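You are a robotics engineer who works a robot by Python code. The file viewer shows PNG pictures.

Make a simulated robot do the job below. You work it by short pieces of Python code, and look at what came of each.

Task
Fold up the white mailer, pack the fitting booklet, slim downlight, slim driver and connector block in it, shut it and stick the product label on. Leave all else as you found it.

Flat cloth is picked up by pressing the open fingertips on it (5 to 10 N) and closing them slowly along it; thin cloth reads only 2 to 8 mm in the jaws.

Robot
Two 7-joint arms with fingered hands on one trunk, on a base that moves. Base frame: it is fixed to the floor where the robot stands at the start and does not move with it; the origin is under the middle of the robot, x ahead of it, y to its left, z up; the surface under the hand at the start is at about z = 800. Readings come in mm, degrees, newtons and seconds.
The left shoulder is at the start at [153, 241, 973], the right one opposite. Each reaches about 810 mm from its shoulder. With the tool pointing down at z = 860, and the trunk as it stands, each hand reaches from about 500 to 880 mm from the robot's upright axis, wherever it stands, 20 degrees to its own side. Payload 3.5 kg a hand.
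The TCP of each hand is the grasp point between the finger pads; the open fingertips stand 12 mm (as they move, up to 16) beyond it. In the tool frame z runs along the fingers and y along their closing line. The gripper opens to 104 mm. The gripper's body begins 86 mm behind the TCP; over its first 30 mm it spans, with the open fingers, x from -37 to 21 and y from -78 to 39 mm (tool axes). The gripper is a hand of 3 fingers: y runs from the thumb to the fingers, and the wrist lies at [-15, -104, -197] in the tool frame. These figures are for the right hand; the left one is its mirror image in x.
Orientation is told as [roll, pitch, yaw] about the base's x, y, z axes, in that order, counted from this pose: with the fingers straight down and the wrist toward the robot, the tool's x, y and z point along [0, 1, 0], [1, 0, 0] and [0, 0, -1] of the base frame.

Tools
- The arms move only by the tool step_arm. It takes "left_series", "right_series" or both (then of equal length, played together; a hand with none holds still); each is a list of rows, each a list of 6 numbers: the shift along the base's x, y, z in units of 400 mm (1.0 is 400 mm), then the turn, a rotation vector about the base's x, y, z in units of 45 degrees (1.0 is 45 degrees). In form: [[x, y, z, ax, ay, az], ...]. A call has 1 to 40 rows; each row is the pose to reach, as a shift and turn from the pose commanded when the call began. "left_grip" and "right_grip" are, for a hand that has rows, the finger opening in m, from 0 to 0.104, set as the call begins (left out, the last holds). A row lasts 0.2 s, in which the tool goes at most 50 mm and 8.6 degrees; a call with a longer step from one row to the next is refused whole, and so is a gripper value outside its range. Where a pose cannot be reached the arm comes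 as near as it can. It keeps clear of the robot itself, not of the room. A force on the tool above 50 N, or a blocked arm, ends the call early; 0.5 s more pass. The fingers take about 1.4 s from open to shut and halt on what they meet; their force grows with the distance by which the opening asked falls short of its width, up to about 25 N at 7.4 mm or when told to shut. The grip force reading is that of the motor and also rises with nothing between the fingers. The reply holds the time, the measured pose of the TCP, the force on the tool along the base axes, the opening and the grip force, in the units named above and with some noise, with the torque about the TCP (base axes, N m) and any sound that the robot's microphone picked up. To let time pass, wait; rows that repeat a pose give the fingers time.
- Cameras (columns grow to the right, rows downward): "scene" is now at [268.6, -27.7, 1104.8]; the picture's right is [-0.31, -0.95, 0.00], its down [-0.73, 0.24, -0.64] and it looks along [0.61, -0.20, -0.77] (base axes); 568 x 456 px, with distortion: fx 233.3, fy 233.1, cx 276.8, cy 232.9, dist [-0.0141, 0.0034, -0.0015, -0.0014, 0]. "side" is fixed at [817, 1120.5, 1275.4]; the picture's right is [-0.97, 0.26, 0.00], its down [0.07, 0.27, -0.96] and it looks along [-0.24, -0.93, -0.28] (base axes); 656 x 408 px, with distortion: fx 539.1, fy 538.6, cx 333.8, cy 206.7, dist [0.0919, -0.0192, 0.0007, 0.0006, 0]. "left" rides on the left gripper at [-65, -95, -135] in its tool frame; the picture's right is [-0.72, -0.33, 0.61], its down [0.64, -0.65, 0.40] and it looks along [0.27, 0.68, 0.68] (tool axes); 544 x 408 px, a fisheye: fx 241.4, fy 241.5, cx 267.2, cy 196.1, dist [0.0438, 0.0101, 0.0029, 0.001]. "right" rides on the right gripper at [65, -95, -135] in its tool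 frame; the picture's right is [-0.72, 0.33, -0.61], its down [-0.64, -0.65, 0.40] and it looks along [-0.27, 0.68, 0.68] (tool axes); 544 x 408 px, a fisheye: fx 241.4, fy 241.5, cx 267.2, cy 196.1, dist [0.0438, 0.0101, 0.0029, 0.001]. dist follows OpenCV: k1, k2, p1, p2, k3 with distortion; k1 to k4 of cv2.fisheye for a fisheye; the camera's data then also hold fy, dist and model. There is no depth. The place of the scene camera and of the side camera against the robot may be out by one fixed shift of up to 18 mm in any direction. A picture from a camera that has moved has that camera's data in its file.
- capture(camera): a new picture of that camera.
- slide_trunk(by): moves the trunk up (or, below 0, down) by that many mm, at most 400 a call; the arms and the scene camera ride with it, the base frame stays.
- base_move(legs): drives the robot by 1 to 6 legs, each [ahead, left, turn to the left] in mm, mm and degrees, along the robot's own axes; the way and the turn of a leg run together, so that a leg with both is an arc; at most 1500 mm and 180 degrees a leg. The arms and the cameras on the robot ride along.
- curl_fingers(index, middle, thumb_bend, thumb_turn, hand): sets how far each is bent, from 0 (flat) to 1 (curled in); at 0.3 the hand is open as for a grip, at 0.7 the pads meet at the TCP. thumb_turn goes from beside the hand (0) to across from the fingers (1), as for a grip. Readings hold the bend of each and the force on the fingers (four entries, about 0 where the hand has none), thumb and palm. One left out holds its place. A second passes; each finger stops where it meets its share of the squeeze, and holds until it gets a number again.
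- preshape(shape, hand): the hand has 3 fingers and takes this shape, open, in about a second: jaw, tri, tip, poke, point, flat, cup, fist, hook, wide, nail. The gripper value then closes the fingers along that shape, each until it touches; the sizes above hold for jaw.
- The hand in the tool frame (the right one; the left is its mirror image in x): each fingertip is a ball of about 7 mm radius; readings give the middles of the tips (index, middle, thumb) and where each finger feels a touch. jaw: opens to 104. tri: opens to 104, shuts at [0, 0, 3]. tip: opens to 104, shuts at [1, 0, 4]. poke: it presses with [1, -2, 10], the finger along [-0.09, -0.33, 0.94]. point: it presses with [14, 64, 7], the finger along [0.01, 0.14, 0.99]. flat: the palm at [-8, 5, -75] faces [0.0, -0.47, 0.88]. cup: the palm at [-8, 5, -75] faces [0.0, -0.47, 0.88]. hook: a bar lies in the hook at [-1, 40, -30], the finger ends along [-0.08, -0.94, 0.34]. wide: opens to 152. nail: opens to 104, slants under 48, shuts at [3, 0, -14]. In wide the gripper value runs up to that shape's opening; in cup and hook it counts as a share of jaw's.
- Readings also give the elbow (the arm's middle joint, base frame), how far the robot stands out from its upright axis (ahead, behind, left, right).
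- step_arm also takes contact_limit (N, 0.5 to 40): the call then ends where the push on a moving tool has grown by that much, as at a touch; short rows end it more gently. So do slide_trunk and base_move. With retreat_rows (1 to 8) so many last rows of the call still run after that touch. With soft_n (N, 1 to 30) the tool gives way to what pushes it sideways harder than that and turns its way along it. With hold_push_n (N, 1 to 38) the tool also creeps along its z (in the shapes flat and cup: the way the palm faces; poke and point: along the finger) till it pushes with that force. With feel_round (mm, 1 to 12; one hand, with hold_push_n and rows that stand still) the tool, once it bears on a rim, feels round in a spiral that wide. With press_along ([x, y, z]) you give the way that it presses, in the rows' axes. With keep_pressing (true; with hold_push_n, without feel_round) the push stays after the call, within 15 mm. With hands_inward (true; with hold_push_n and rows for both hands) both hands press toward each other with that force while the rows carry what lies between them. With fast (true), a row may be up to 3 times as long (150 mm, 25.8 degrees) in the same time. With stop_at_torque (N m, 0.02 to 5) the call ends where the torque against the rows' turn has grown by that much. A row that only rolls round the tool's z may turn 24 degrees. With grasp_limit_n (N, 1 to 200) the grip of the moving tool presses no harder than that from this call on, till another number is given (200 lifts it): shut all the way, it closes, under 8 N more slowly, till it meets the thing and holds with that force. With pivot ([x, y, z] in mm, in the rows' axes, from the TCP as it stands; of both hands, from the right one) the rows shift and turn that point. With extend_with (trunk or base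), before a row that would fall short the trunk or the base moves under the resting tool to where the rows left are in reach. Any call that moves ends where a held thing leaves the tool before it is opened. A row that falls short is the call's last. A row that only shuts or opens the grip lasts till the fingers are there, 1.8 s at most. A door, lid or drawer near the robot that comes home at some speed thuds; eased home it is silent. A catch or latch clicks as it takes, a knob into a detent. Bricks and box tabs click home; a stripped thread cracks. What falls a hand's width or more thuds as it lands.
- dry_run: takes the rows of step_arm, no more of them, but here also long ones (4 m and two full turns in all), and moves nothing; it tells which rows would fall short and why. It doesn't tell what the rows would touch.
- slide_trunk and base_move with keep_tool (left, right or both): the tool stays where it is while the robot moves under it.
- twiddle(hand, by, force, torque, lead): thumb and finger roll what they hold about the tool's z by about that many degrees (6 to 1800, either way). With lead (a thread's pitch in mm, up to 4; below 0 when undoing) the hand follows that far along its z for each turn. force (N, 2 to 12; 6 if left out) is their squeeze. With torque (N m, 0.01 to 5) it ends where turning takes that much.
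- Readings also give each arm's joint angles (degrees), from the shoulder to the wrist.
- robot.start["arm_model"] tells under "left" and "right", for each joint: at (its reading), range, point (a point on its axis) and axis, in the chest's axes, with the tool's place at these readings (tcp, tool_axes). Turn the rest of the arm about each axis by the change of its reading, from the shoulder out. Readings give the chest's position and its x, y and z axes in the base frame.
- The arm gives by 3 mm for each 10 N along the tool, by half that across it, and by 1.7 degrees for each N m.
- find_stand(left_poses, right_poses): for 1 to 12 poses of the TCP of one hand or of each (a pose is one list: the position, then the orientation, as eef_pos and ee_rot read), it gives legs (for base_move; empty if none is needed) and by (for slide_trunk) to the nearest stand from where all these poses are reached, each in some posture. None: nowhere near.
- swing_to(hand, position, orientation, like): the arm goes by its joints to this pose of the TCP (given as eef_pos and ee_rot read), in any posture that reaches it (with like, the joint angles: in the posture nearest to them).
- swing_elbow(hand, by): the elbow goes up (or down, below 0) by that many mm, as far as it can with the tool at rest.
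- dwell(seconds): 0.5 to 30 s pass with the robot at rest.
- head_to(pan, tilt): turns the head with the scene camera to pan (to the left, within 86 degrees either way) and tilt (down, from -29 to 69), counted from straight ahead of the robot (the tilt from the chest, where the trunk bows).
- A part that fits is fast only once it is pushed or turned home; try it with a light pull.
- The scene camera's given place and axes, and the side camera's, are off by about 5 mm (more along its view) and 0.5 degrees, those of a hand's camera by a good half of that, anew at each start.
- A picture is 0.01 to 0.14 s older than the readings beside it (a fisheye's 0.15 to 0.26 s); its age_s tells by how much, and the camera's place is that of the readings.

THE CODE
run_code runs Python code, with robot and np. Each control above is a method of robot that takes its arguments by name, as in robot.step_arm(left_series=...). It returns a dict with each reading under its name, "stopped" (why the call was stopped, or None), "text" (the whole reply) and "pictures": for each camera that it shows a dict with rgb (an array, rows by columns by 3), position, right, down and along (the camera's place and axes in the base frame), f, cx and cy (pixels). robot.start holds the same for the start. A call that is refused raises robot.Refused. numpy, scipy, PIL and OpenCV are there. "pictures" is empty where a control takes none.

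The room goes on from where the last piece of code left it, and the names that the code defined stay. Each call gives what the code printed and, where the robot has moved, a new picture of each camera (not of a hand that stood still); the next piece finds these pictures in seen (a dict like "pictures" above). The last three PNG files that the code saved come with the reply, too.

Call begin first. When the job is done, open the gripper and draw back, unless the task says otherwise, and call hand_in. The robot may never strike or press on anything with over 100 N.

Request:
begin()

```text
The code runs in /workdir/runs/start0.
time: 0.0
left_eef_pos: [453.7, 139.4, 1086.8]
left_ee_rot: [0.0, 0.0, 0.0]
left_ft_force: [-1.0, 0.1, 0.8]
left_wrist_torque: [0.0, 0.03, 0.02]
left_grip_width: 103.8
left_gripper_force: 0.1
left_shape: jaw
left_bend: [0.3, 0.3, 0.3, 0.97]
left_finger forces: [0.1, 0.0, 0.1, 0.0, 0.0, 0.0]
left_fingertips: [[-5.5, 57.7, 2.6], [11.0, 59.3, 3.8], [0.3, -58.8, 2.7]]
left_joint angles: [147.6, 34.9, -62.7, 110.7, 99.0, -115.2, 77.5]
left_elbow: [356.4, 392.2, 1137.0]
right_eef_pos: [444.6, -240.0, 1025.5]
right_ee_rot: [-0.1, 0.0, 0.0]
right_ft_force: [0.1, 0.4, 1.2]
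right_wrist_torque: [-0.02, -0.01, -0.02]
right_grip_width: 103.6
right_gripper_force: 0.0
right_shape: jaw
right_bend: [0.3, 0.3, 0.3, 0.97]
right_finger forces: [0.1, 0.0, 0.0, 0.0, 0.0, 0.0]
right_fingertips: [[5.7, 58.5, 2.7], [-11.3, 59.0, 3.2], [0.0, -59.0, 2.2]]
right_joint angles: [132.3, 56.2, -51.4, 126.8, 97.6, -115.2, 69.1]
right_elbow: [320.2, -479.9, 1053.6]
trunk travel left (down, up): [-75.0, 679.0]
robot x, y, heading: [-2.3, 0.8, 0.3]
stands out: [529.0, 240.0, 463.0, 551.0]
chest position: [135.0, 1.1, 980.7]
chest axes: [[0.9282, 0.0, -0.3722], [0.0, 1.0, 0.0], [0.3722, 0.0, 0.9282]]
head pan, tilt: [-17.8, 50.2]
at 0 s; pictures: scene, right, left, side
```

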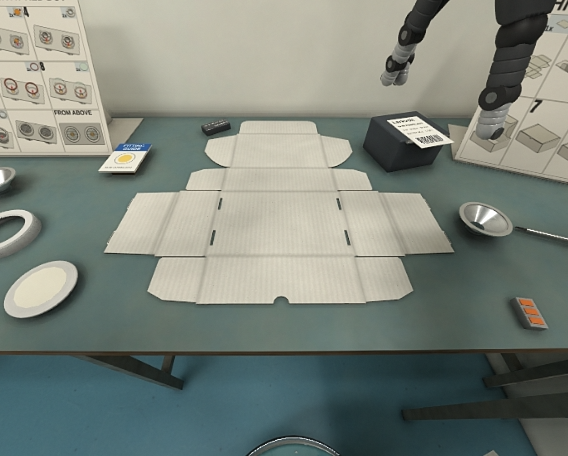

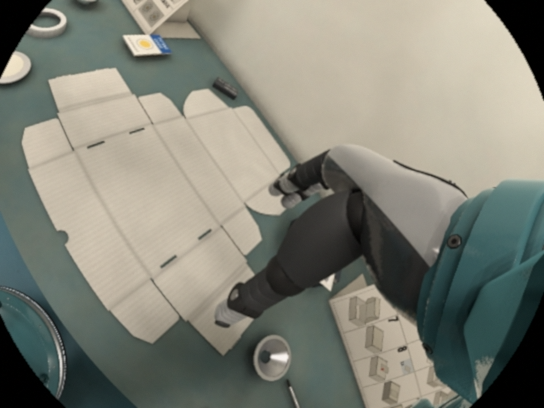

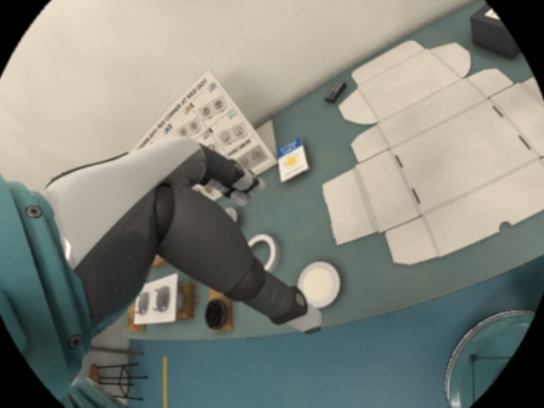

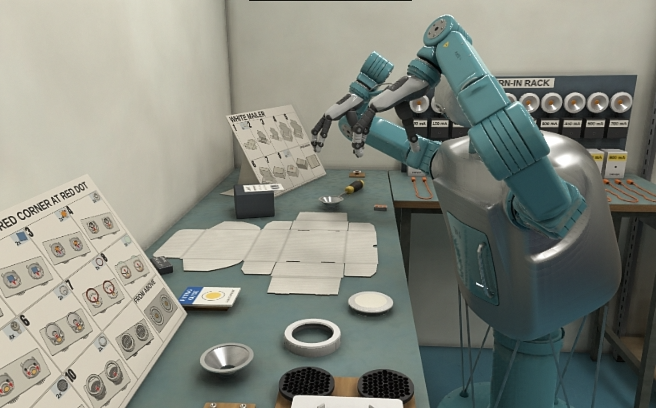

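```python
import numpy as np, cv2
from PIL import Image
print(robot.start.keys())
for k,v in robot.start['pictures'].items():
    print(k, {a:(b if a!='rgb' else b.shape) for a,b in v.items()})
print(robot.start['arm_model'])
def save(img,name,scale=2,crop=None):
    if isinstance(img,dict): img=img['rgb']
    if crop is not None:
        x0,y0,x1,y1=crop; img=img[y0:y1,x0:x1]
    im=cv2.resize(np.ascontiguousarray(img),None,fx=scale,fy=scale,interpolation=cv2.INTER_CUBIC)
    Image.fromarray(im).save(name)
save(robot.start['pictures']['scene'],'a.png',2.5)
save(robot.start['pictures']['side'],'b.png',2.5)
```

```text
dict_keys(['stopped', 'text', 'time', 'left_eef_pos', 'left_ee_rot', 'left_ft_force', 'left_wrist_torque', 'left_grip_width', 'left_gripper_force', 'left_shape', 'left_bend', 'left_finger forces', 'left_fingertips', 'left_joint angles', 'left_elbow', 'right_eef_pos', 'right_ee_rot', 'right_ft_force', 'right_wrist_torque', 'right_grip_width', 'right_gripper_force', 'right_shape', 'right_bend', 'right_finger forces', 'right_fingertips', 'right_joint angles', 'right_elbow', 'trunk travel left (down, up)', 'robot x, y, heading', 'stands out', 'chest position', 'chest axes', 'head pan, tilt', 'pictures', 'arm_model'])
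scene {'position': array([ 268.6,  -27.7, 1104.8]), 'right': array([-0.3062, -0.952 ,  0.    ]), 'down': array([-0.7318,  0.2354, -0.6396]), 'along': array([ 0.6089, -0.1959, -0.7687]), 'f': 233.3, 'cx': 276.8, 'cy': 232.9, 'fy': 233.1, 'dist': array([-0.0141,  0.0034, -0.0015, -0.0014,  0.    ]), 'model': 'radial', 'age_s': 0.099, 'rgb': (456, 568, 3)}
right {'position': array([ 349.3, -175.5, 1157.9]), 'right': array([ 0.3262, -0.7183,  0.6145]), 'down': array([-0.6518, -0.6417, -0.4041]), 'along': array([ 0.6847, -0.2688, -0.6775]), 'f': 241.4, 'cx': 267.2, 'cy': 196.1, 'fy': 241.5, 'dist': array([0.0438, 0.0101, 0.0029, 0.001 ]), 'model': 'fisheye', 'age_s': 0.19, 'rgb': (408, 544, 3)}
left {'position': array([ 357.3,   75.9, 1220.6]), 'right': array([-0.3259, -0.7196, -0.6132]), 'down': array([-0.6519,  0.6408, -0.4054]), 'along': array([ 0.6847,  0.2676, -0.678 ]), 'f': 241.4, 'cx': 267.2, 'cy': 196.1, 'fy': 241.5, 'dist': array([0.0438, 0.0101, 0.0029, 0.001 ]), 'model': 'fisheye', 'age_s': 0.16, 'rgb': (408, 544, 3)}
side {'position': array([ 817. , 1120.5, 1275.4]), 'right': array([-0.9669,  0.255 ,  0.    ]), 'down': array([ 0.0714,  0.2706, -0.9601]), 'along': array([-0.2448, -0.9283, -0.2798]), 'f': 539.1, 'cx': 333.8, 'cy': 206.7, 'fy': 538.6, 'dist': array([ 0.0919, -0.0192,  0.0007,  0.0006,  0.    ]), 'model': 'radial', 'age_s': 0.103, 'rgb': (408, 656, 3)}
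{'left': {'at': [147.63, 34.93, -62.69, 110.68, 99.02, -115.17, 77.53], 'range': [[-66.0, 170.0], [-23.0, 147.0], [-147.0, 147.0], [2.0, 144.0], [-164.0, 164.0], [-115.0, 115.0], [-172.0, 172.0]], 'point': [[20.0, 173.5, 0.0], [20.0, 240.5, 0.0], [59.7, 292.3, 62.7], [149.1, 392.3, 228.2], [136.3, 321.6, 288.2], [86.6, 154.3, 361.5], [133.6, 154.3, 333.1]], 'axis': [[0.0, -1.0, 0.0], [-0.8446, 0.0, 0.5354], [-0.4389, -0.5726, -0.6924], [0.8911, -0.3762, -0.2538], [0.2627, 0.8837, -0.3873], [-0.5051, -0.2161, -0.8356], [-0.8558, 0.0, 0.5173]], 'slides': [False, False, False, False, False, False, False], 'tcp': [256.9, 139.2, 217.3], 'tool_axes': [[-0.0001, 1.0, -0.0001], [0.9282, 0.0001, 0.3722], [0.3722, 0.0, -0.9282]]}, 'right': {'at': [132.29, 56.23, -51.43, 126.75, 97.62, -115.16, 69.09], 'range': [[-66.0, 170.0], [-23.0, 147.0], [-147.0, 147.0], [2.0, 144.0], [-164.0, 164.0], [-115.0, 115.0], [-172.0, 172.0]], 'point': [[20.0, -173.5, 0.0], [20.0, -240.5, 0.0], [57.2, -315.7, 33.8], [145.8, -478.8, 138.6], [138.7, -415.1, 206.9], [101.5, -255.0, 300.8], [148.5, -255.0, 272.3]], 'axis': [[0.0, -1.0, 0.0], [0.6729, 0.0, -0.7398], [0.4112, -0.8313, 0.374], [-0.9095, -0.3466, 0.2296], [-0.197, 0.8456, 0.4962], [0.4834, -0.3565, 0.7995], [0.8558, 0.0, -0.5174]], 'slides': [False, False, False, False, False, False, False], 'tcp': [271.8, -239.9, 156.6], 'tool_axes': [[-0.0002, 1.0, -0.0003], [0.9282, 0.0003, 0.3721], [0.3721, -0.0002, -0.9282]]}}
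at 0 s; pictures: a.png, b.png
```

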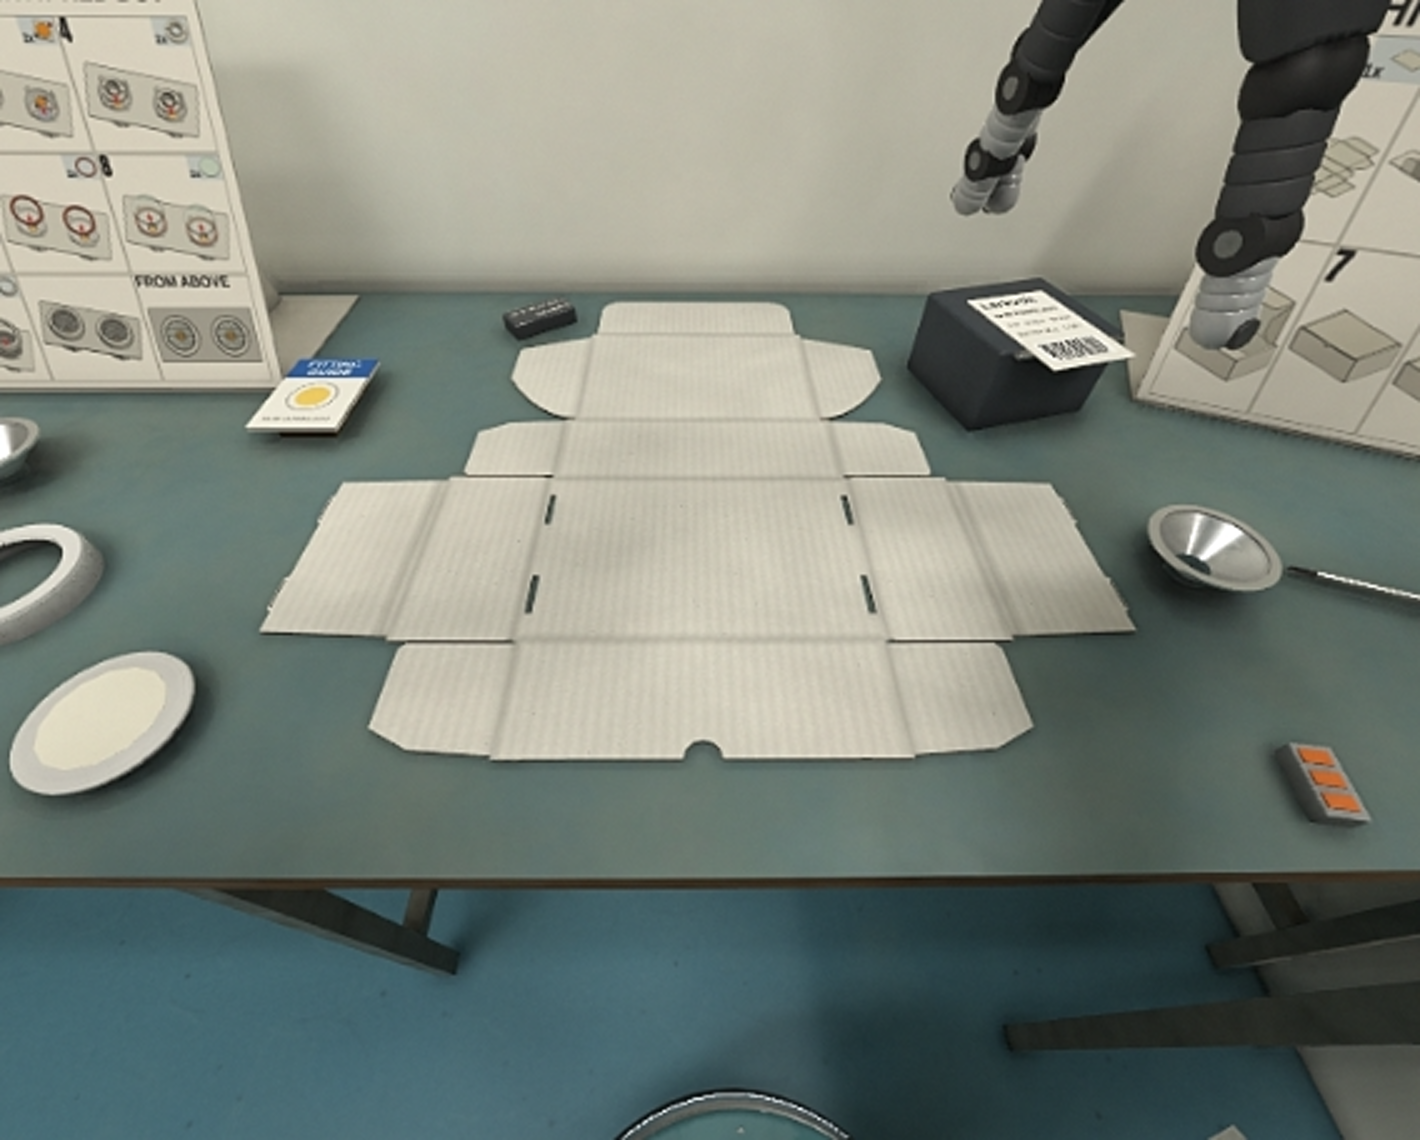

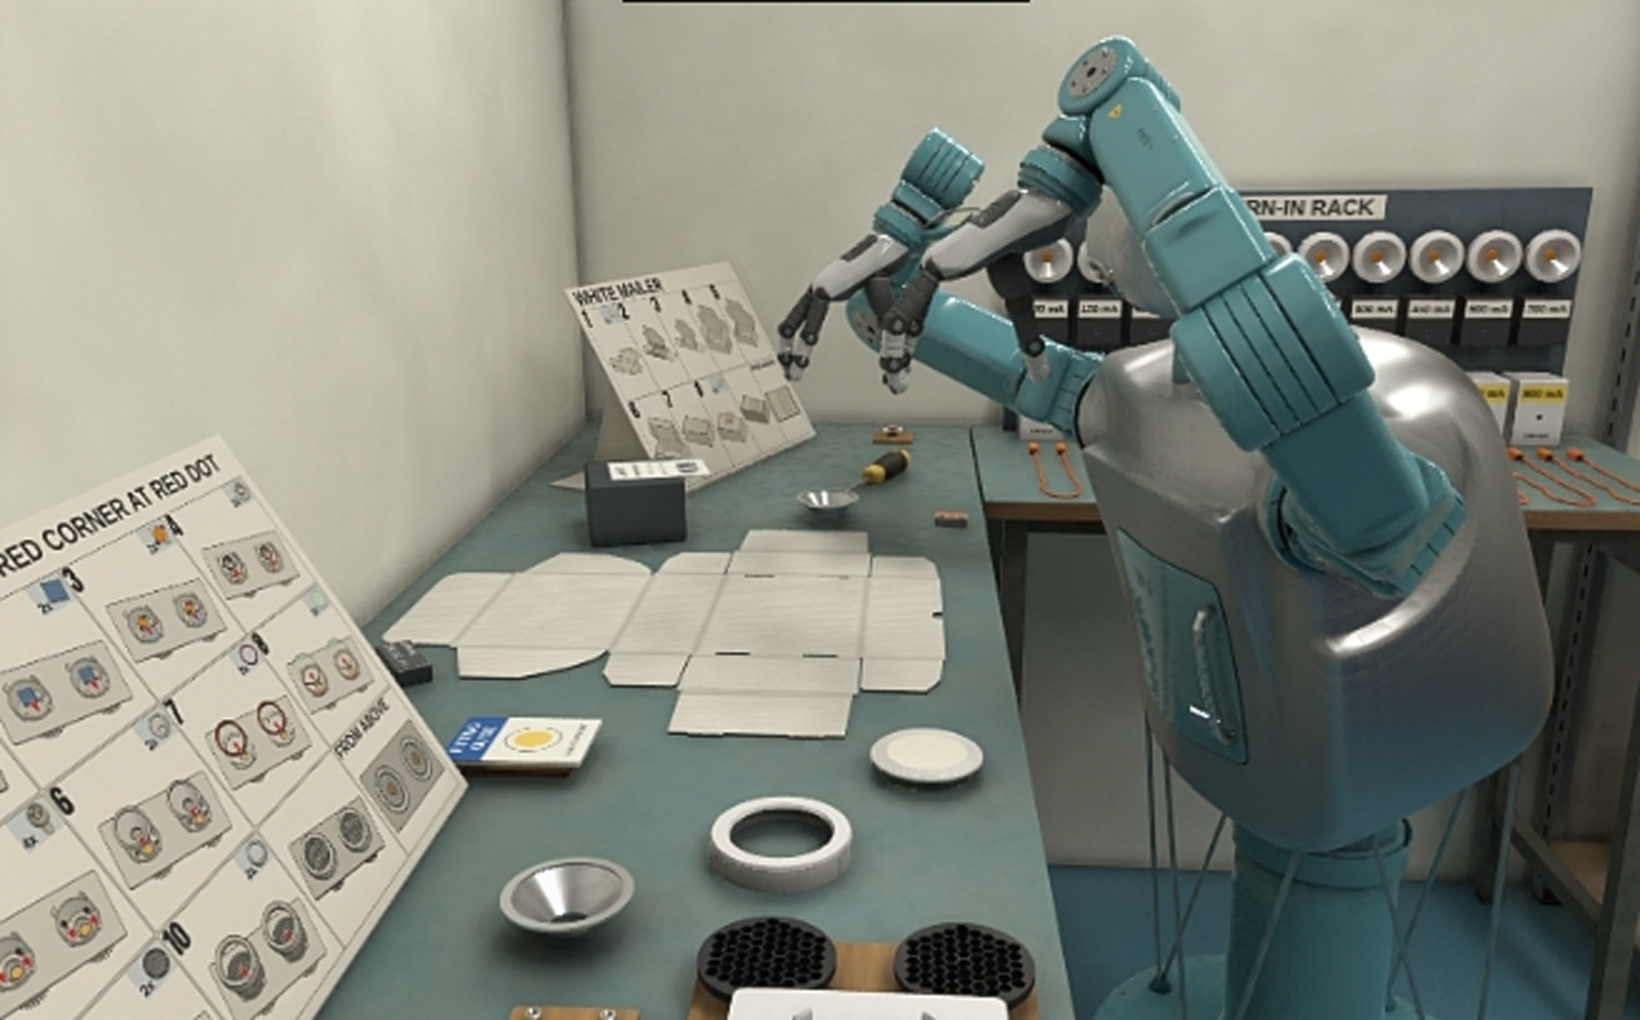

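```python
from scipy.spatial.transform import Rotation as Rot, Slerp
R0=np.array([[0,1,0],[1,0,0],[0,0,-1.]]).T
def rpy2R(r): return Rot.from_euler('xyz',r,degrees=True).as_matrix()@R0
def R2rpy(R): return Rot.from_matrix(R@R0.T).as_euler('xyz',degrees=True)
def camK(c): return np.array([[c['f'],0,c['cx']],[0,c['fy'],c['cy']],[0,0,1.]])
def camR(c): return np.array([c['right'],c['down'],c['along']])
def proj(c,P):
    P=np.atleast_2d(np.array(P,float)); X=(P-c['position'])@camR(c).T
    if c['model']=='fisheye':
        r=np.hypot(X[:,0],X[:,1]); th=np.arctan2(r,X[:,2]); k=c['dist']
        td=th*(1+k[0]*th**2+k[1]*th**4+k[2]*th**6+k[3]*th**8)
        s=td/np.maximum(r,1e-9)
        return np.c_[c['f']*X[:,0]*s+c['cx'],c['fy']*X[:,1]*s+c['cy']]
    x=X[:,0]/X[:,2]; y=X[:,1]/X[:,2]; k1,k2,p1,p2,k3=c['dist']; r2=x*x+y*y
    f=1+k1*r2+k2*r2**2+k3*r2**3
    xd=x*f+2*p1*x*y+p2*(r2+2*x*x); yd=y*f+p1*(r2+2*y*y)+2*p2*x*y
    return np.c_[c['f']*xd+c['cx'],c['fy']*yd+c['cy']]
def ray(c,px):
    px=np.atleast_2d(np.array(px,float))
    if c['model']=='fisheye':
        xd=(px[:,0]-c['cx'])/c['f']; yd=(px[:,1]-c['cy'])/c['fy']; td=np.hypot(xd,yd); k=c['dist']; th=td.copy()
        for i in range(20):
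            g=th*(1+k[0]*th**2+k[1]*th**4+k[2]*th**6+k[3]*th**8)-td
            th-=g/(1+3*k[0]*th**2+5*k[1]*th**4+7*k[2]*th**6+9*k[3]*th**8)
        s=np.sin(th)/np.maximum(td,1e-9); d=np.c_[xd*s,yd*s,np.cos(th)]
    else:
        u=cv2.undistortPoints(px.reshape(-1,1,2),camK(c),np.array(c['dist'],float)).reshape(-1,2)
        d=np.c_[u,np.ones(len(u))]; d/=np.linalg.norm(d,axis=1)[:,None]
    return d@camR(c)
def onz(c,px,z=800):
    d=ray(c,px); t=(z-c['position'][2])/d[:,2]; return c['position']+d*t[:,None]
def tri(*obs):
    A=np.zeros((3,3)); b=np.zeros(3)
    for c,px in obs:
        d=ray(c,px)[0]; M=np.eye(3)-np.outer(d,d); A+=M; b+=M@c['position']
    P=np.linalg.solve(A,b)
    return P,[np.round(proj(c,P)[0]-np.array(px),1) for c,px in obs]
def cap(n):
    r=robot.capture(camera=n); return r['pictures'][n]
def rect(c,O,ex,ey,w,h,s=2):
    # orthographic resample on plane O+ex*i+ey*j
    i,j=np.meshgrid(np.arange(int(w*s))/s,np.arange(int(h*s))/s)
    P=np.array(O,float)+i.reshape(-1,1)*np.array(ex,float)+j.reshape(-1,1)*np.array(ey,float)
    p=proj(c,P).astype(np.float32).reshape(i.shape+(2,))
    return cv2.remap(np.ascontiguousarray(c['rgb']),p[...,0],p[...,1],cv2.INTER_CUBIC)
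np.set_printoptions(precision=1,suppress=True,linewidth=160)
S0=robot.start['pictures']['scene']
pts={'bFL':(512,640),'bFR':(889,640),'bBL':(552,478),'bBR':(845,477),'fL':(491,759),'fR':(915,757),'sL1':(261,631),'sL2':(343,483),'sR1':(1135,630),'sR2':(1050,484),'tL':(603,304),'tR':(790,304),'edgeL':(10,878),'edgeR':(1400,873)}
for k,p in pts.items(): print(k,onz(S0,[(p[0]/2.5-0.3,p[1]/2.5-0.3)],800)[0])
r=robot.head_to(pan=-60,tilt=25)
c=cap('scene'); save(c,'a.png',2.5)
r=robot.head_to(pan=25,tilt=35)
c=cap('scene'); save(c,'b.png',2.5)
```

```text
bFL [500.3  17.1 800. ]
bFR [ 427.5 -208.8  800. ]
bBL [648.5 -31.7 800. ]
bBR [ 578.  -255.6  800. ]
fL [424.8  37.3 800. ]
fR [ 354.8 -183.2  800. ]
sL1 [556.  169.3 800. ]
sL2 [693.4 127.6 800. ]
sR1 [ 385.1 -364.   800. ]
sR2 [ 520.2 -408.1  800. ]
tL [ 932.3 -134.7  800. ]
tR [ 868.  -336.6  800. ]
edgeL [433.5 264.1 800. ]
edgeR [ 228.6 -377.1  800. ]
at 3 s; pictures: scene, side, a.png, b.png
```

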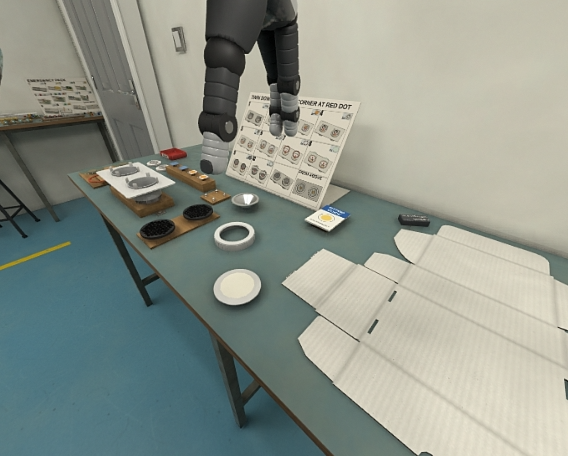

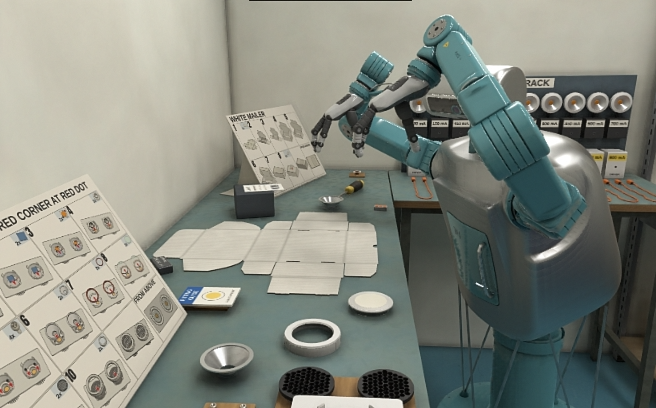

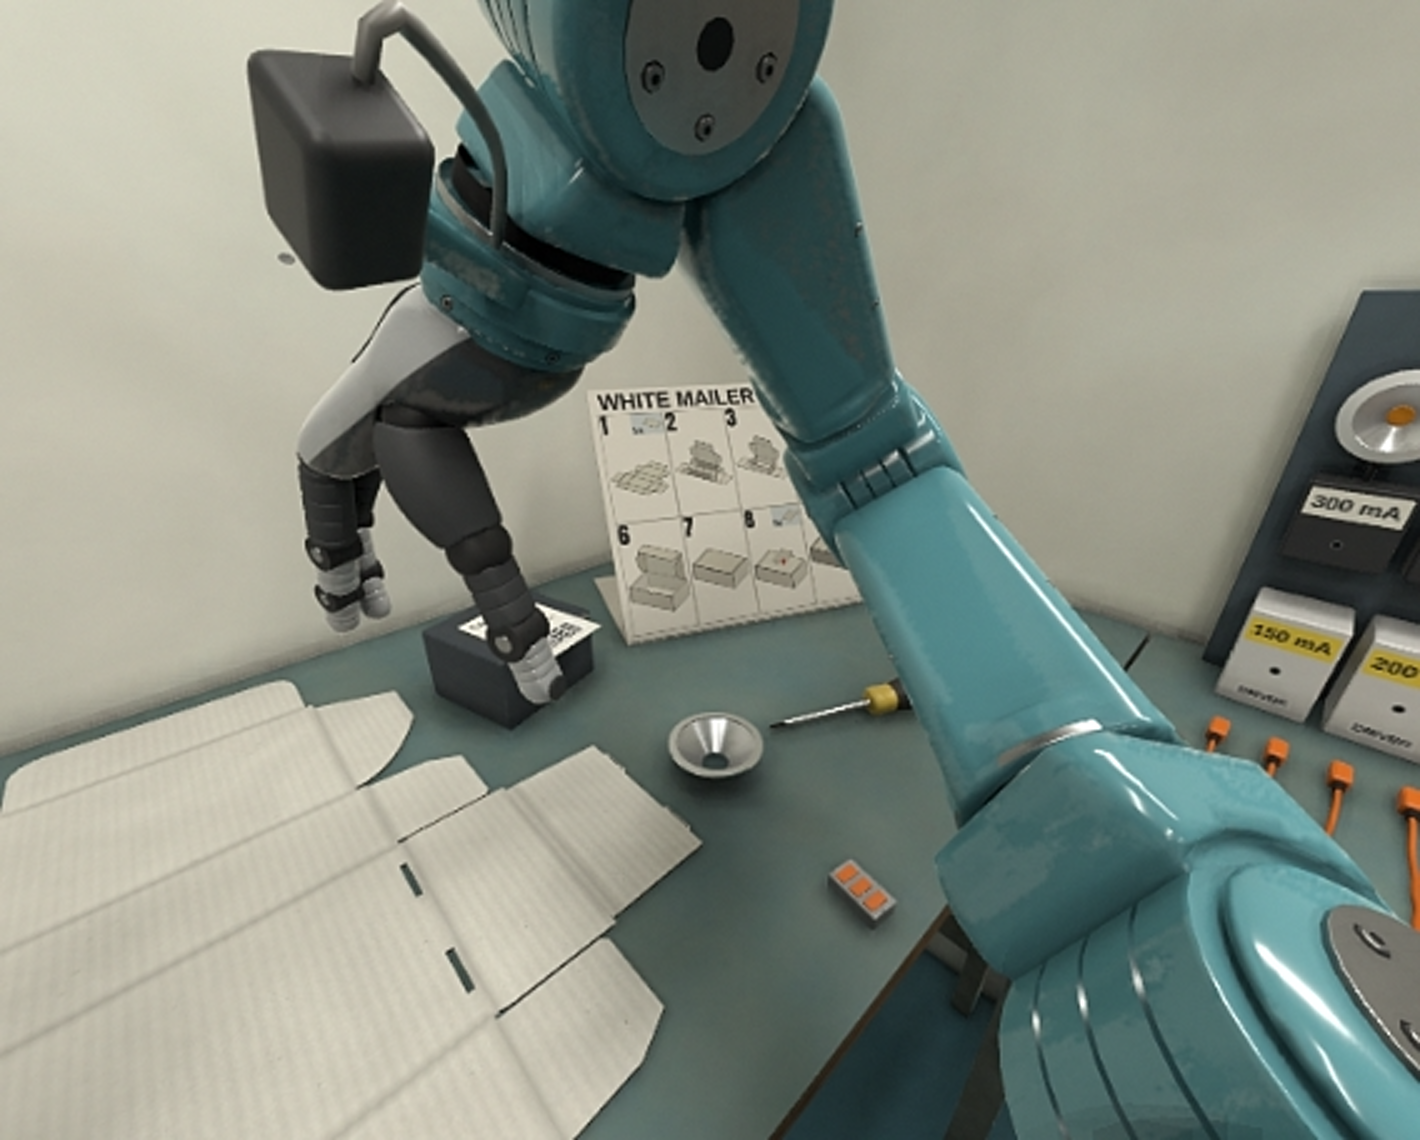

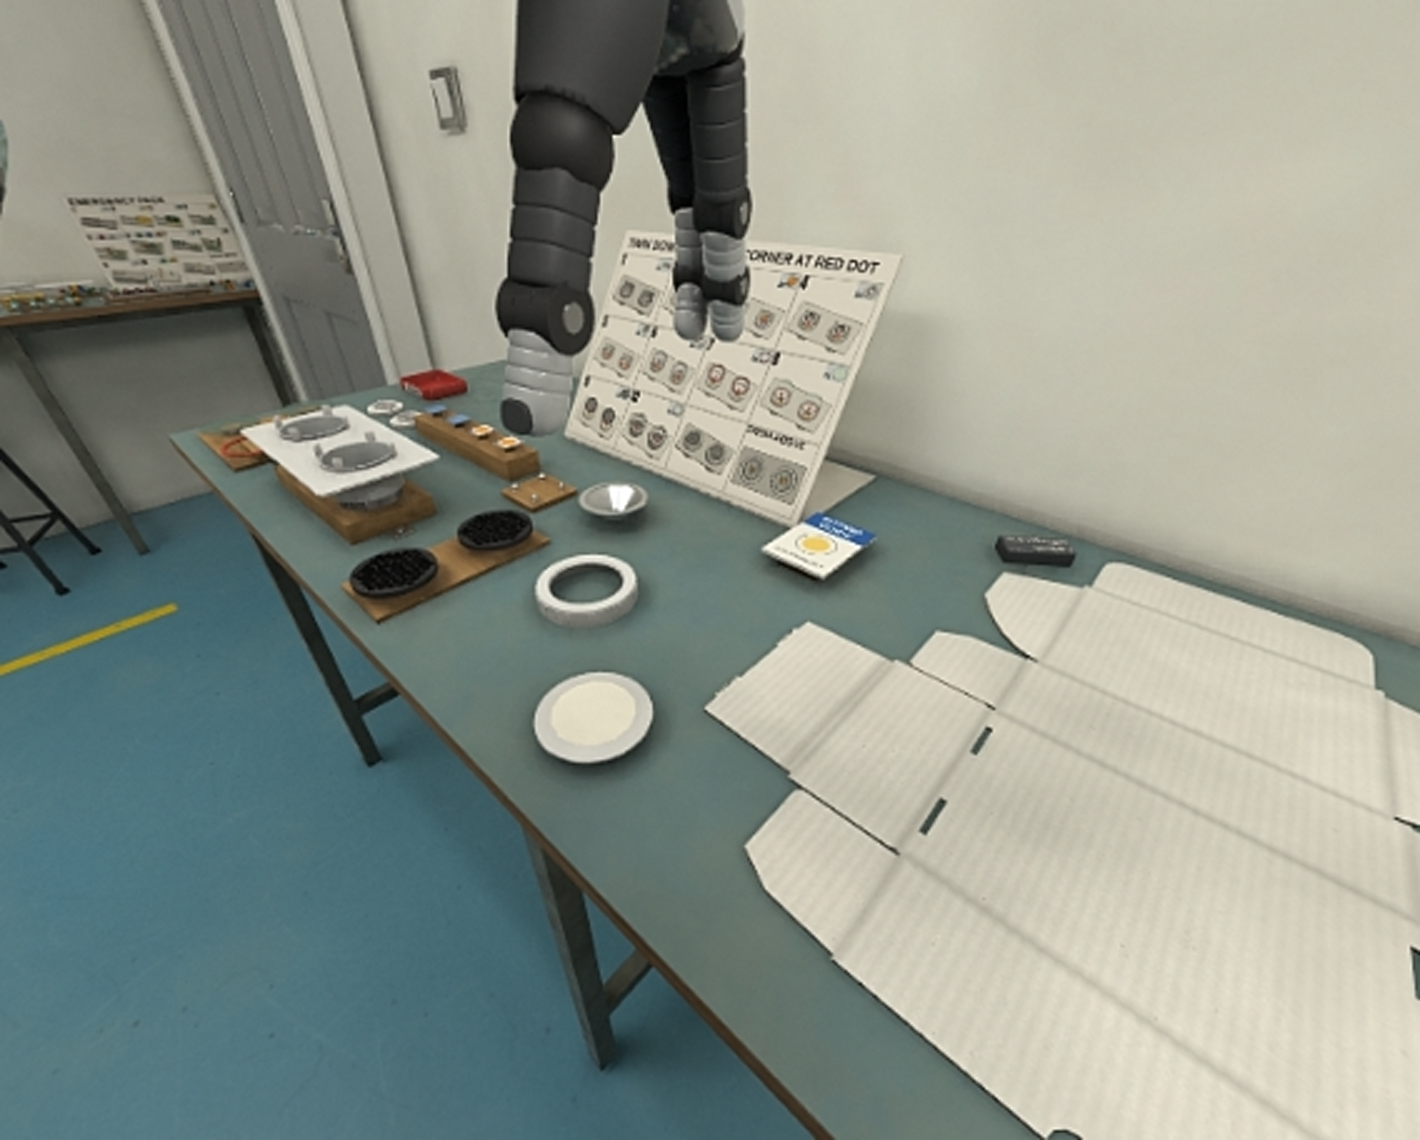

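```python
P0=robot.start['pictures']
def s25(p): return ((p[0]+0.5)/2.5-0.5,(p[1]+0.5)/2.5-0.5)
Sb=c
print(tri((P0['scene'],s25((261,631))),(P0['side'],s25((845,736))),(Sb,s25((706,709)))))
print(tri((P0['scene'],s25((343,483))),(P0['side'],s25((668,733))),(Sb,s25((808,622)))))
print(tri((P0['scene'],s25((1135,630))),(P0['side'],s25((868,533)))))
print(tri((P0['scene'],s25((1050,484))),(P0['side'],s25((748,531)))))
print(onz(P0['side'],[s25((816,436))],800), onz(P0['scene'],[s25((1140,397))],800))
last=r
def upd(r):
    global last
    last=r
    return r
def pose(h): return np.array(last[h+'_eef_pos'],float), rpy2R(last[h+'_ee_rot'])
print(r['text'])
```

```text
(array([555.7, 165.3, 803.8]), [array([ 1.3, -1.9]), array([0.6, 0.2]), array([-1. ,  0.3])])
(array([691.7, 124.5, 803.3]), [array([ 0.8, -1.1]), array([0.8, 0.7]), array([-0.5, -0.2])])
(array([ 384.7, -360.1,  805.4]), [array([ 0.2, -1.2]), array([0.4, 0.4])])
(array([ 521. , -408.1,  803.1]), [array([ 0.5, -1.5]), array([0.5, 0.8])])
[[ 312.4 -913.   800. ]] [[ 596.8 -573.9  800. ]]
time: 3.5
left_eef_pos: [453.7, 139.4, 1086.8]
left_ee_rot: [0.0, 0.0, 0.0]
left_ft_force: [-0.3, 0.9, 1.0]
left_wrist_torque: [-0.01, -0.04, 0.03]
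left_grip_width: 103.8
left_gripper_force: 0.1
left_shape: jaw
left_bend: [0.3, 0.3, 0.3, 0.97]
left_finger forces: [0.1, 0.1, 0.0, 0.0, 0.0, 0.0]
left_fingertips: [[-5.5, 57.7, 2.6], [11.0, 59.3, 3.8], [0.3, -58.8, 2.7]]
left_joint angles: [147.6, 34.9, -62.7, 110.7, 99.0, -115.2, 77.5]
left_elbow: [356.4, 392.2, 1137.0]
right_eef_pos: [444.6, -240.0, 1025.5]
right_ee_rot: [-0.1, 0.0, 0.0]
right_ft_force: [0.2, 0.2, -0.2]
right_wrist_torque: [-0.02, 0.0, -0.02]
right_grip_width: 103.6
right_gripper_force: 0.1
right_shape: jaw
right_bend: [0.3, 0.3, 0.3, 0.97]
right_finger forces: [0.0, 0.1, 0.1, 0.0, 0.1, 0.0]
right_fingertips: [[5.7, 58.5, 2.7], [-11.3, 59.0, 3.2], [0.0, -59.0, 2.2]]
right_joint angles: [132.3, 56.2, -51.4, 126.8, 97.6, -115.2, 69.1]
right_elbow: [320.2, -479.9, 1053.6]
trunk travel left (down, up): [-75.0, 679.0]
robot x, y, heading: [-2.3, 0.8, 0.3]
stands out: [529.0, 240.0, 463.0, 551.0]
chest position: [135.0, 1.1, 980.7]
chest axes: [[0.9282, 0.0, -0.3722], [0.0, 1.0, 0.0], [0.3722, 0.0, 0.9282]]
head pan, tilt: [25.0, 35.0]
at 3 s; pictures: none, as the robot has not moved
```

```python
TH=-17.86
RT=Rot.from_euler('z',TH,degrees=True).as_matrix()   # table->base
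def T2B(p): return np.array(p,float)@RT.T
def B2T(p): return np.array(p,float)@RT
def ori(yaw=0,pitch=0,roll=0):
    # table-frame tool orientation; pitch>0 tilts the fingers forward (toward tool y), roll about heading
    return (Rot.from_euler('z',yaw,degrees=True)*Rot.from_euler('x',roll,degrees=True)*Rot.from_euler('y',-pitch,degrees=True)).as_matrix()@R0
def tpose(h):
    p,R=pose(h); return B2T(p),RT.T@R
def mkrows(h,wps,step=40,astep=7.5,start=None):
    p0,Rs=start if start is not None else tpose(h)
    rows=[];pp,RR=p0,Rs; segs=[]
    for p,R in wps:
        p=pp if p is None else np.array(p,float); R=RR if R is None else R
        dr=Rot.from_matrix(R@RR.T).as_rotvec()
        n=max(1,int(np.ceil(max(np.linalg.norm(p-pp)/step,np.degrees(np.linalg.norm(dr))/astep)-1e-6)))
        for i in range(1,n+1):
            pi=pp+(p-pp)*i/n; Ri=Rot.from_rotvec(dr*i/n).as_matrix()@RR
            rows.append(list(T2B(pi-p0)/400)+list(T2B(np.degrees(Rot.from_matrix(Ri@Rs.T).as_rotvec()))/45))
        pp,RR=p,R
    return [[float(x) for x in r] for r in rows]
def st(r=None,hs=('left','right')):
    r=r or last
    if r.get('stopped'): print('STOPPED:',r['stopped'])
    for l in r['text'].split('\n'):
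        if ':' not in l or any(w in l.lower() for w in ('sound','short','heard','note')): print('  >',l)
    for h in hs:
        p,R=tpose(h)
        print(h[0].upper(),p,'z',np.round(R[:,2],2).tolist(),'y',np.round(R[:,1],2).tolist(),'F',B2T(r[h+'_ft_force']),'w',r[h+'_grip_width'],'ff',r[h+'_finger forces'],'q',np.round(r[h+'_joint angles']).astype(int).tolist())
def go(h,p=None,R=None,wps=None,step=40,astep=7.5,grip=None,hold=0,quiet=False,**kw):
    rows=mkrows(h,wps or [(p,R)],step,astep); rows+= [rows[-1]]*hold
    assert len(rows)<=40,len(rows)
    a={h+'_series':rows}
    if grip is not None: a[h+'_grip']=grip/1000
    r=upd(robot.step_arm(**a,**kw))
    if not quiet or r['stopped']: st(r,(h,))
    return r
def dry(h,p=None,R=None,wps=None):
    rows=mkrows(h,wps or [(p,R)],45,8)
    if len(rows)>40: rows=mkrows(h,wps or [(p,R)],100,20)
    r=robot.dry_run(**{h+'_series':rows}); return r
r=upd(robot.base_move(legs=[[0,0,-18.1]])); st()
print(r['robot x, y, heading'],r['stands out'])
print(B2T([455,-743,800]))
r=dry('right',[560,-370,1000],ori(-20,10)); print(r['text'])
```

```text
L [ 455.1  139.5 1087. ] z [0.0, -0.0, -1.0] y [1.0, 0.0, 0.0] F [-0.4 -0.2 -0.9] w 103.8 ff [0.0, 0.0, 0.1, 0.0, 0.0, 0.0] q [148, 35, -63, 111, 99, -115, 78]
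R [ 443.8 -240.5 1025.3] z [0.0, 0.0, -1.0] y [1.0, -0.0, 0.0] F [-0.2 -0.8 -0.3] w 103.6 ff [0.0, 0.1, 0.0, 0.0, 0.0, 0.0] q [132, 56, -51, 127, 98, -115, 69]
[0.9, 0.8, -17.9] [529.0, 240.0, 463.0, 551.0]
[ 660.9 -567.6  800. ]
every row is in reach
right fingertips at the last pose, as now bent (base frame): [[469.0, -555.0, 1007.0], [460.0, -569.0, 1006.0], [374.0, -489.0, 987.0]]
at 5 s; pictures: scene, right, left, side
```

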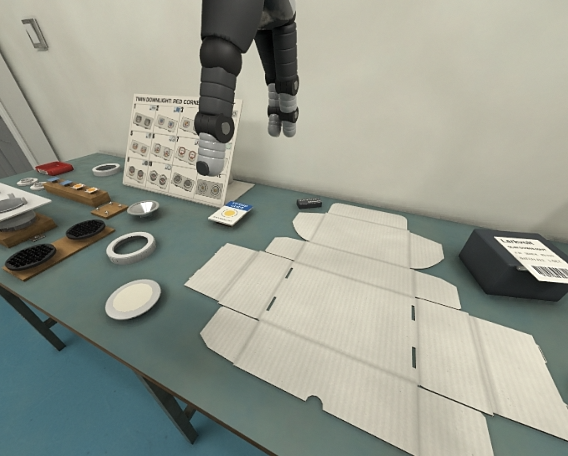

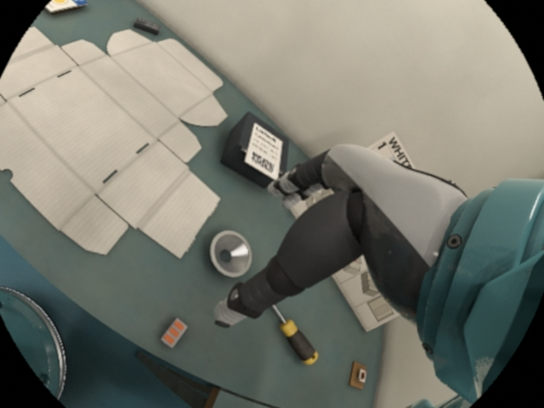

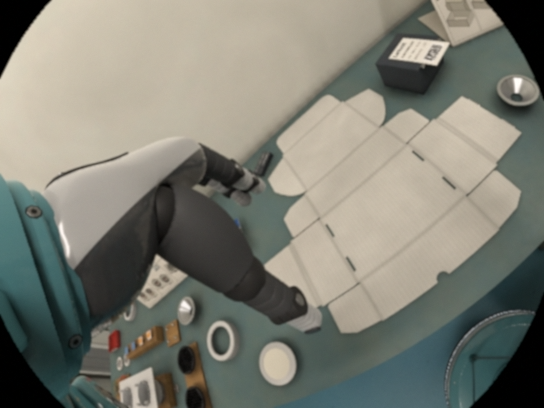

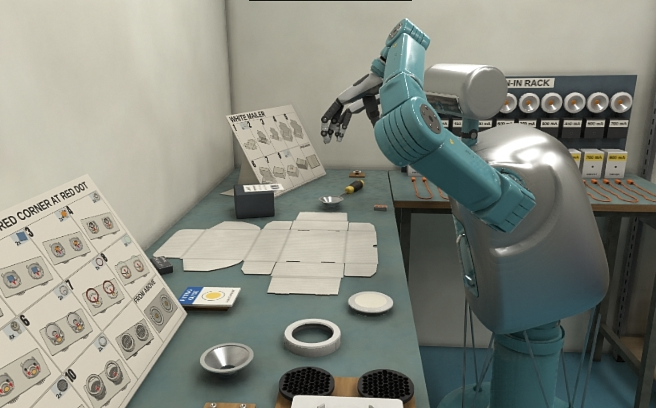

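```python
CAMR=np.array([65,-95,-135.]); CAML=np.array([-65,-95,-135.])
R=ori(-45,25)
p=np.array([470,-470,1060.])-R@CAMR
print(p,p+R@[0,60,10])
print(dry('right',p,R)['text'])
r=go('right',p,R)
c=cap('right'); Cb=c
print(B2T(c['position']))
ex=T2B([-0.377,-0.926,0]); n=T2B([0.926,-0.377,0]); up=n*np.sin(np.radians(25))+np.array([0,0,1])*np.cos(np.radians(25))
O=T2B([744,-363,800])+up*340-ex*30
save(rect(c,O,ex,-up,500,360,3),'a.png',1)
```

```text
[ 525.3 -617.2  977.8] [ 566.7 -658.6  994.1]
every row is in reach
right fingertips at the last pose, as now bent (base frame): [[341.0, -794.0, 999.0], [326.0, -803.0, 999.0], [287.0, -702.0, 951.0]]
R [ 526.6 -618.   976.5] z [0.3, -0.3, -0.91] y [0.64, -0.64, 0.42] F [-0.8  1.3  0.1] w 103.8 ff [0.0, 0.0, 0.0, 0.1, 0.0, 0.0] q [120, 96, -70, 110, 48, -80, 52]
[ 473.  -471.6 1058.4]
at 8 s; pictures: scene, right, side, a.png
```

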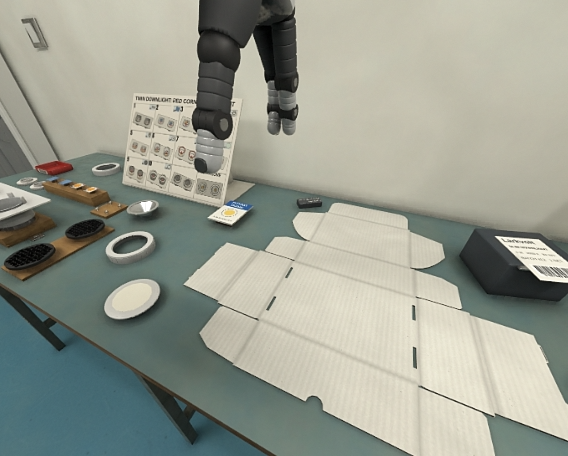

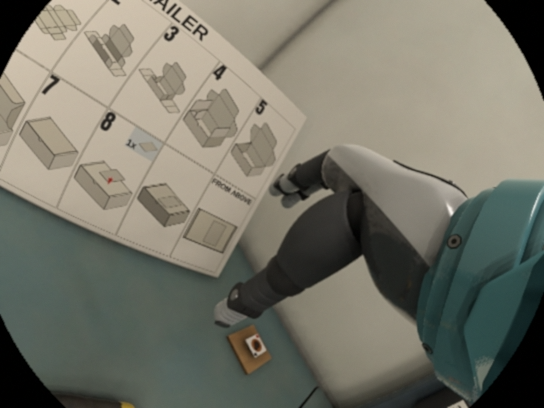

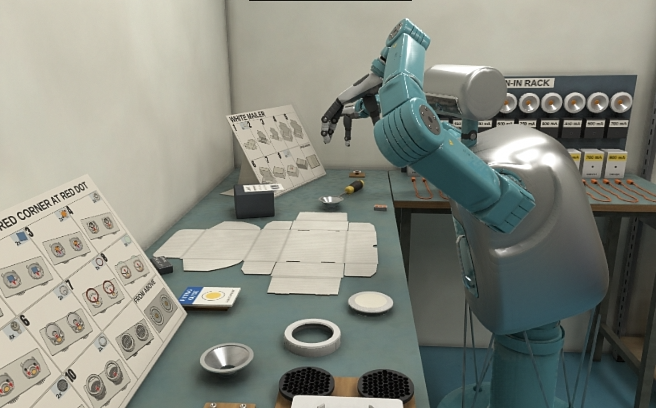

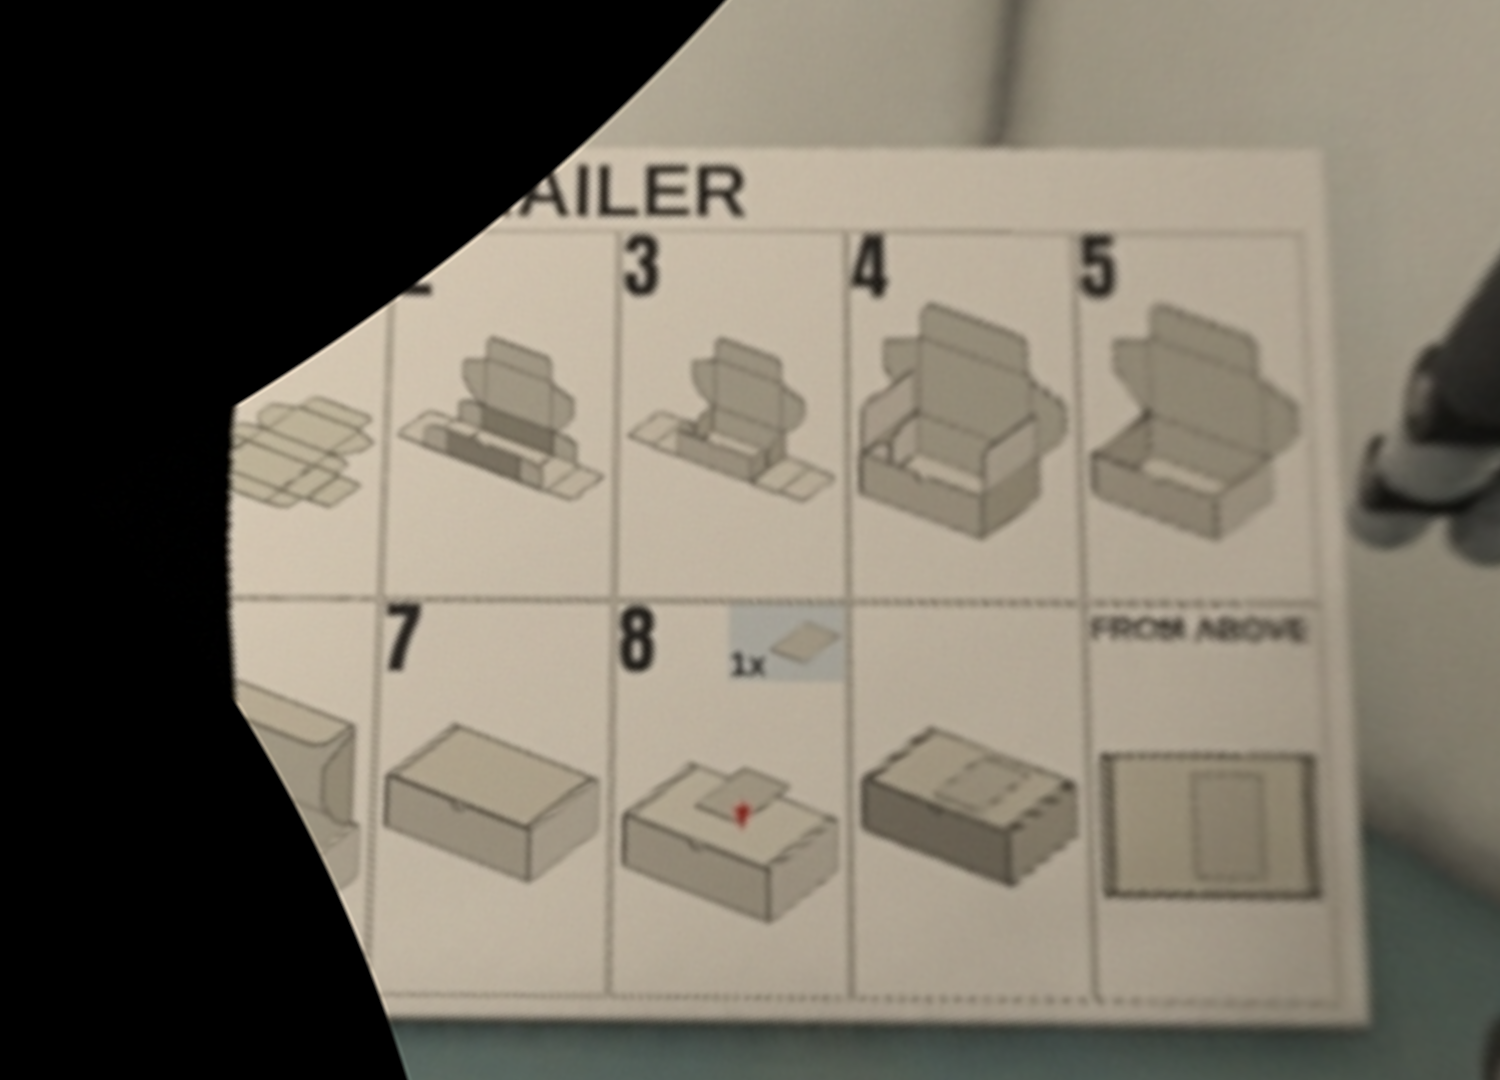

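```python
R=ori(-20,25)
p=np.array([500,-370,1050.])-R@CAMR
print(p,p+R@[0,60,10])
r=go('right',p,R)
c=cap('right')
save(rect(c,O,ex,-up,500,360,3),'a.png',1)
save(rect(Cb,O+ex*260-up*190,ex,-up,210,130,7),'b.png',1)
```

```text
[ 612.3 -480.   967.8] [ 667.4 -500.1  984.1]
R [ 608.5 -479.5  967.1] z [0.4, -0.15, -0.91] y [0.85, -0.32, 0.42] F [-0.4 -0.8 -0.3] w 103.8 ff [0.0, 0.2, 0.1, 0.1, 0.1, 0.1] q [116, 85, -69, 114, 54, -71, 50]
at 9 s; pictures: scene, right, side, a.png, b.png
```

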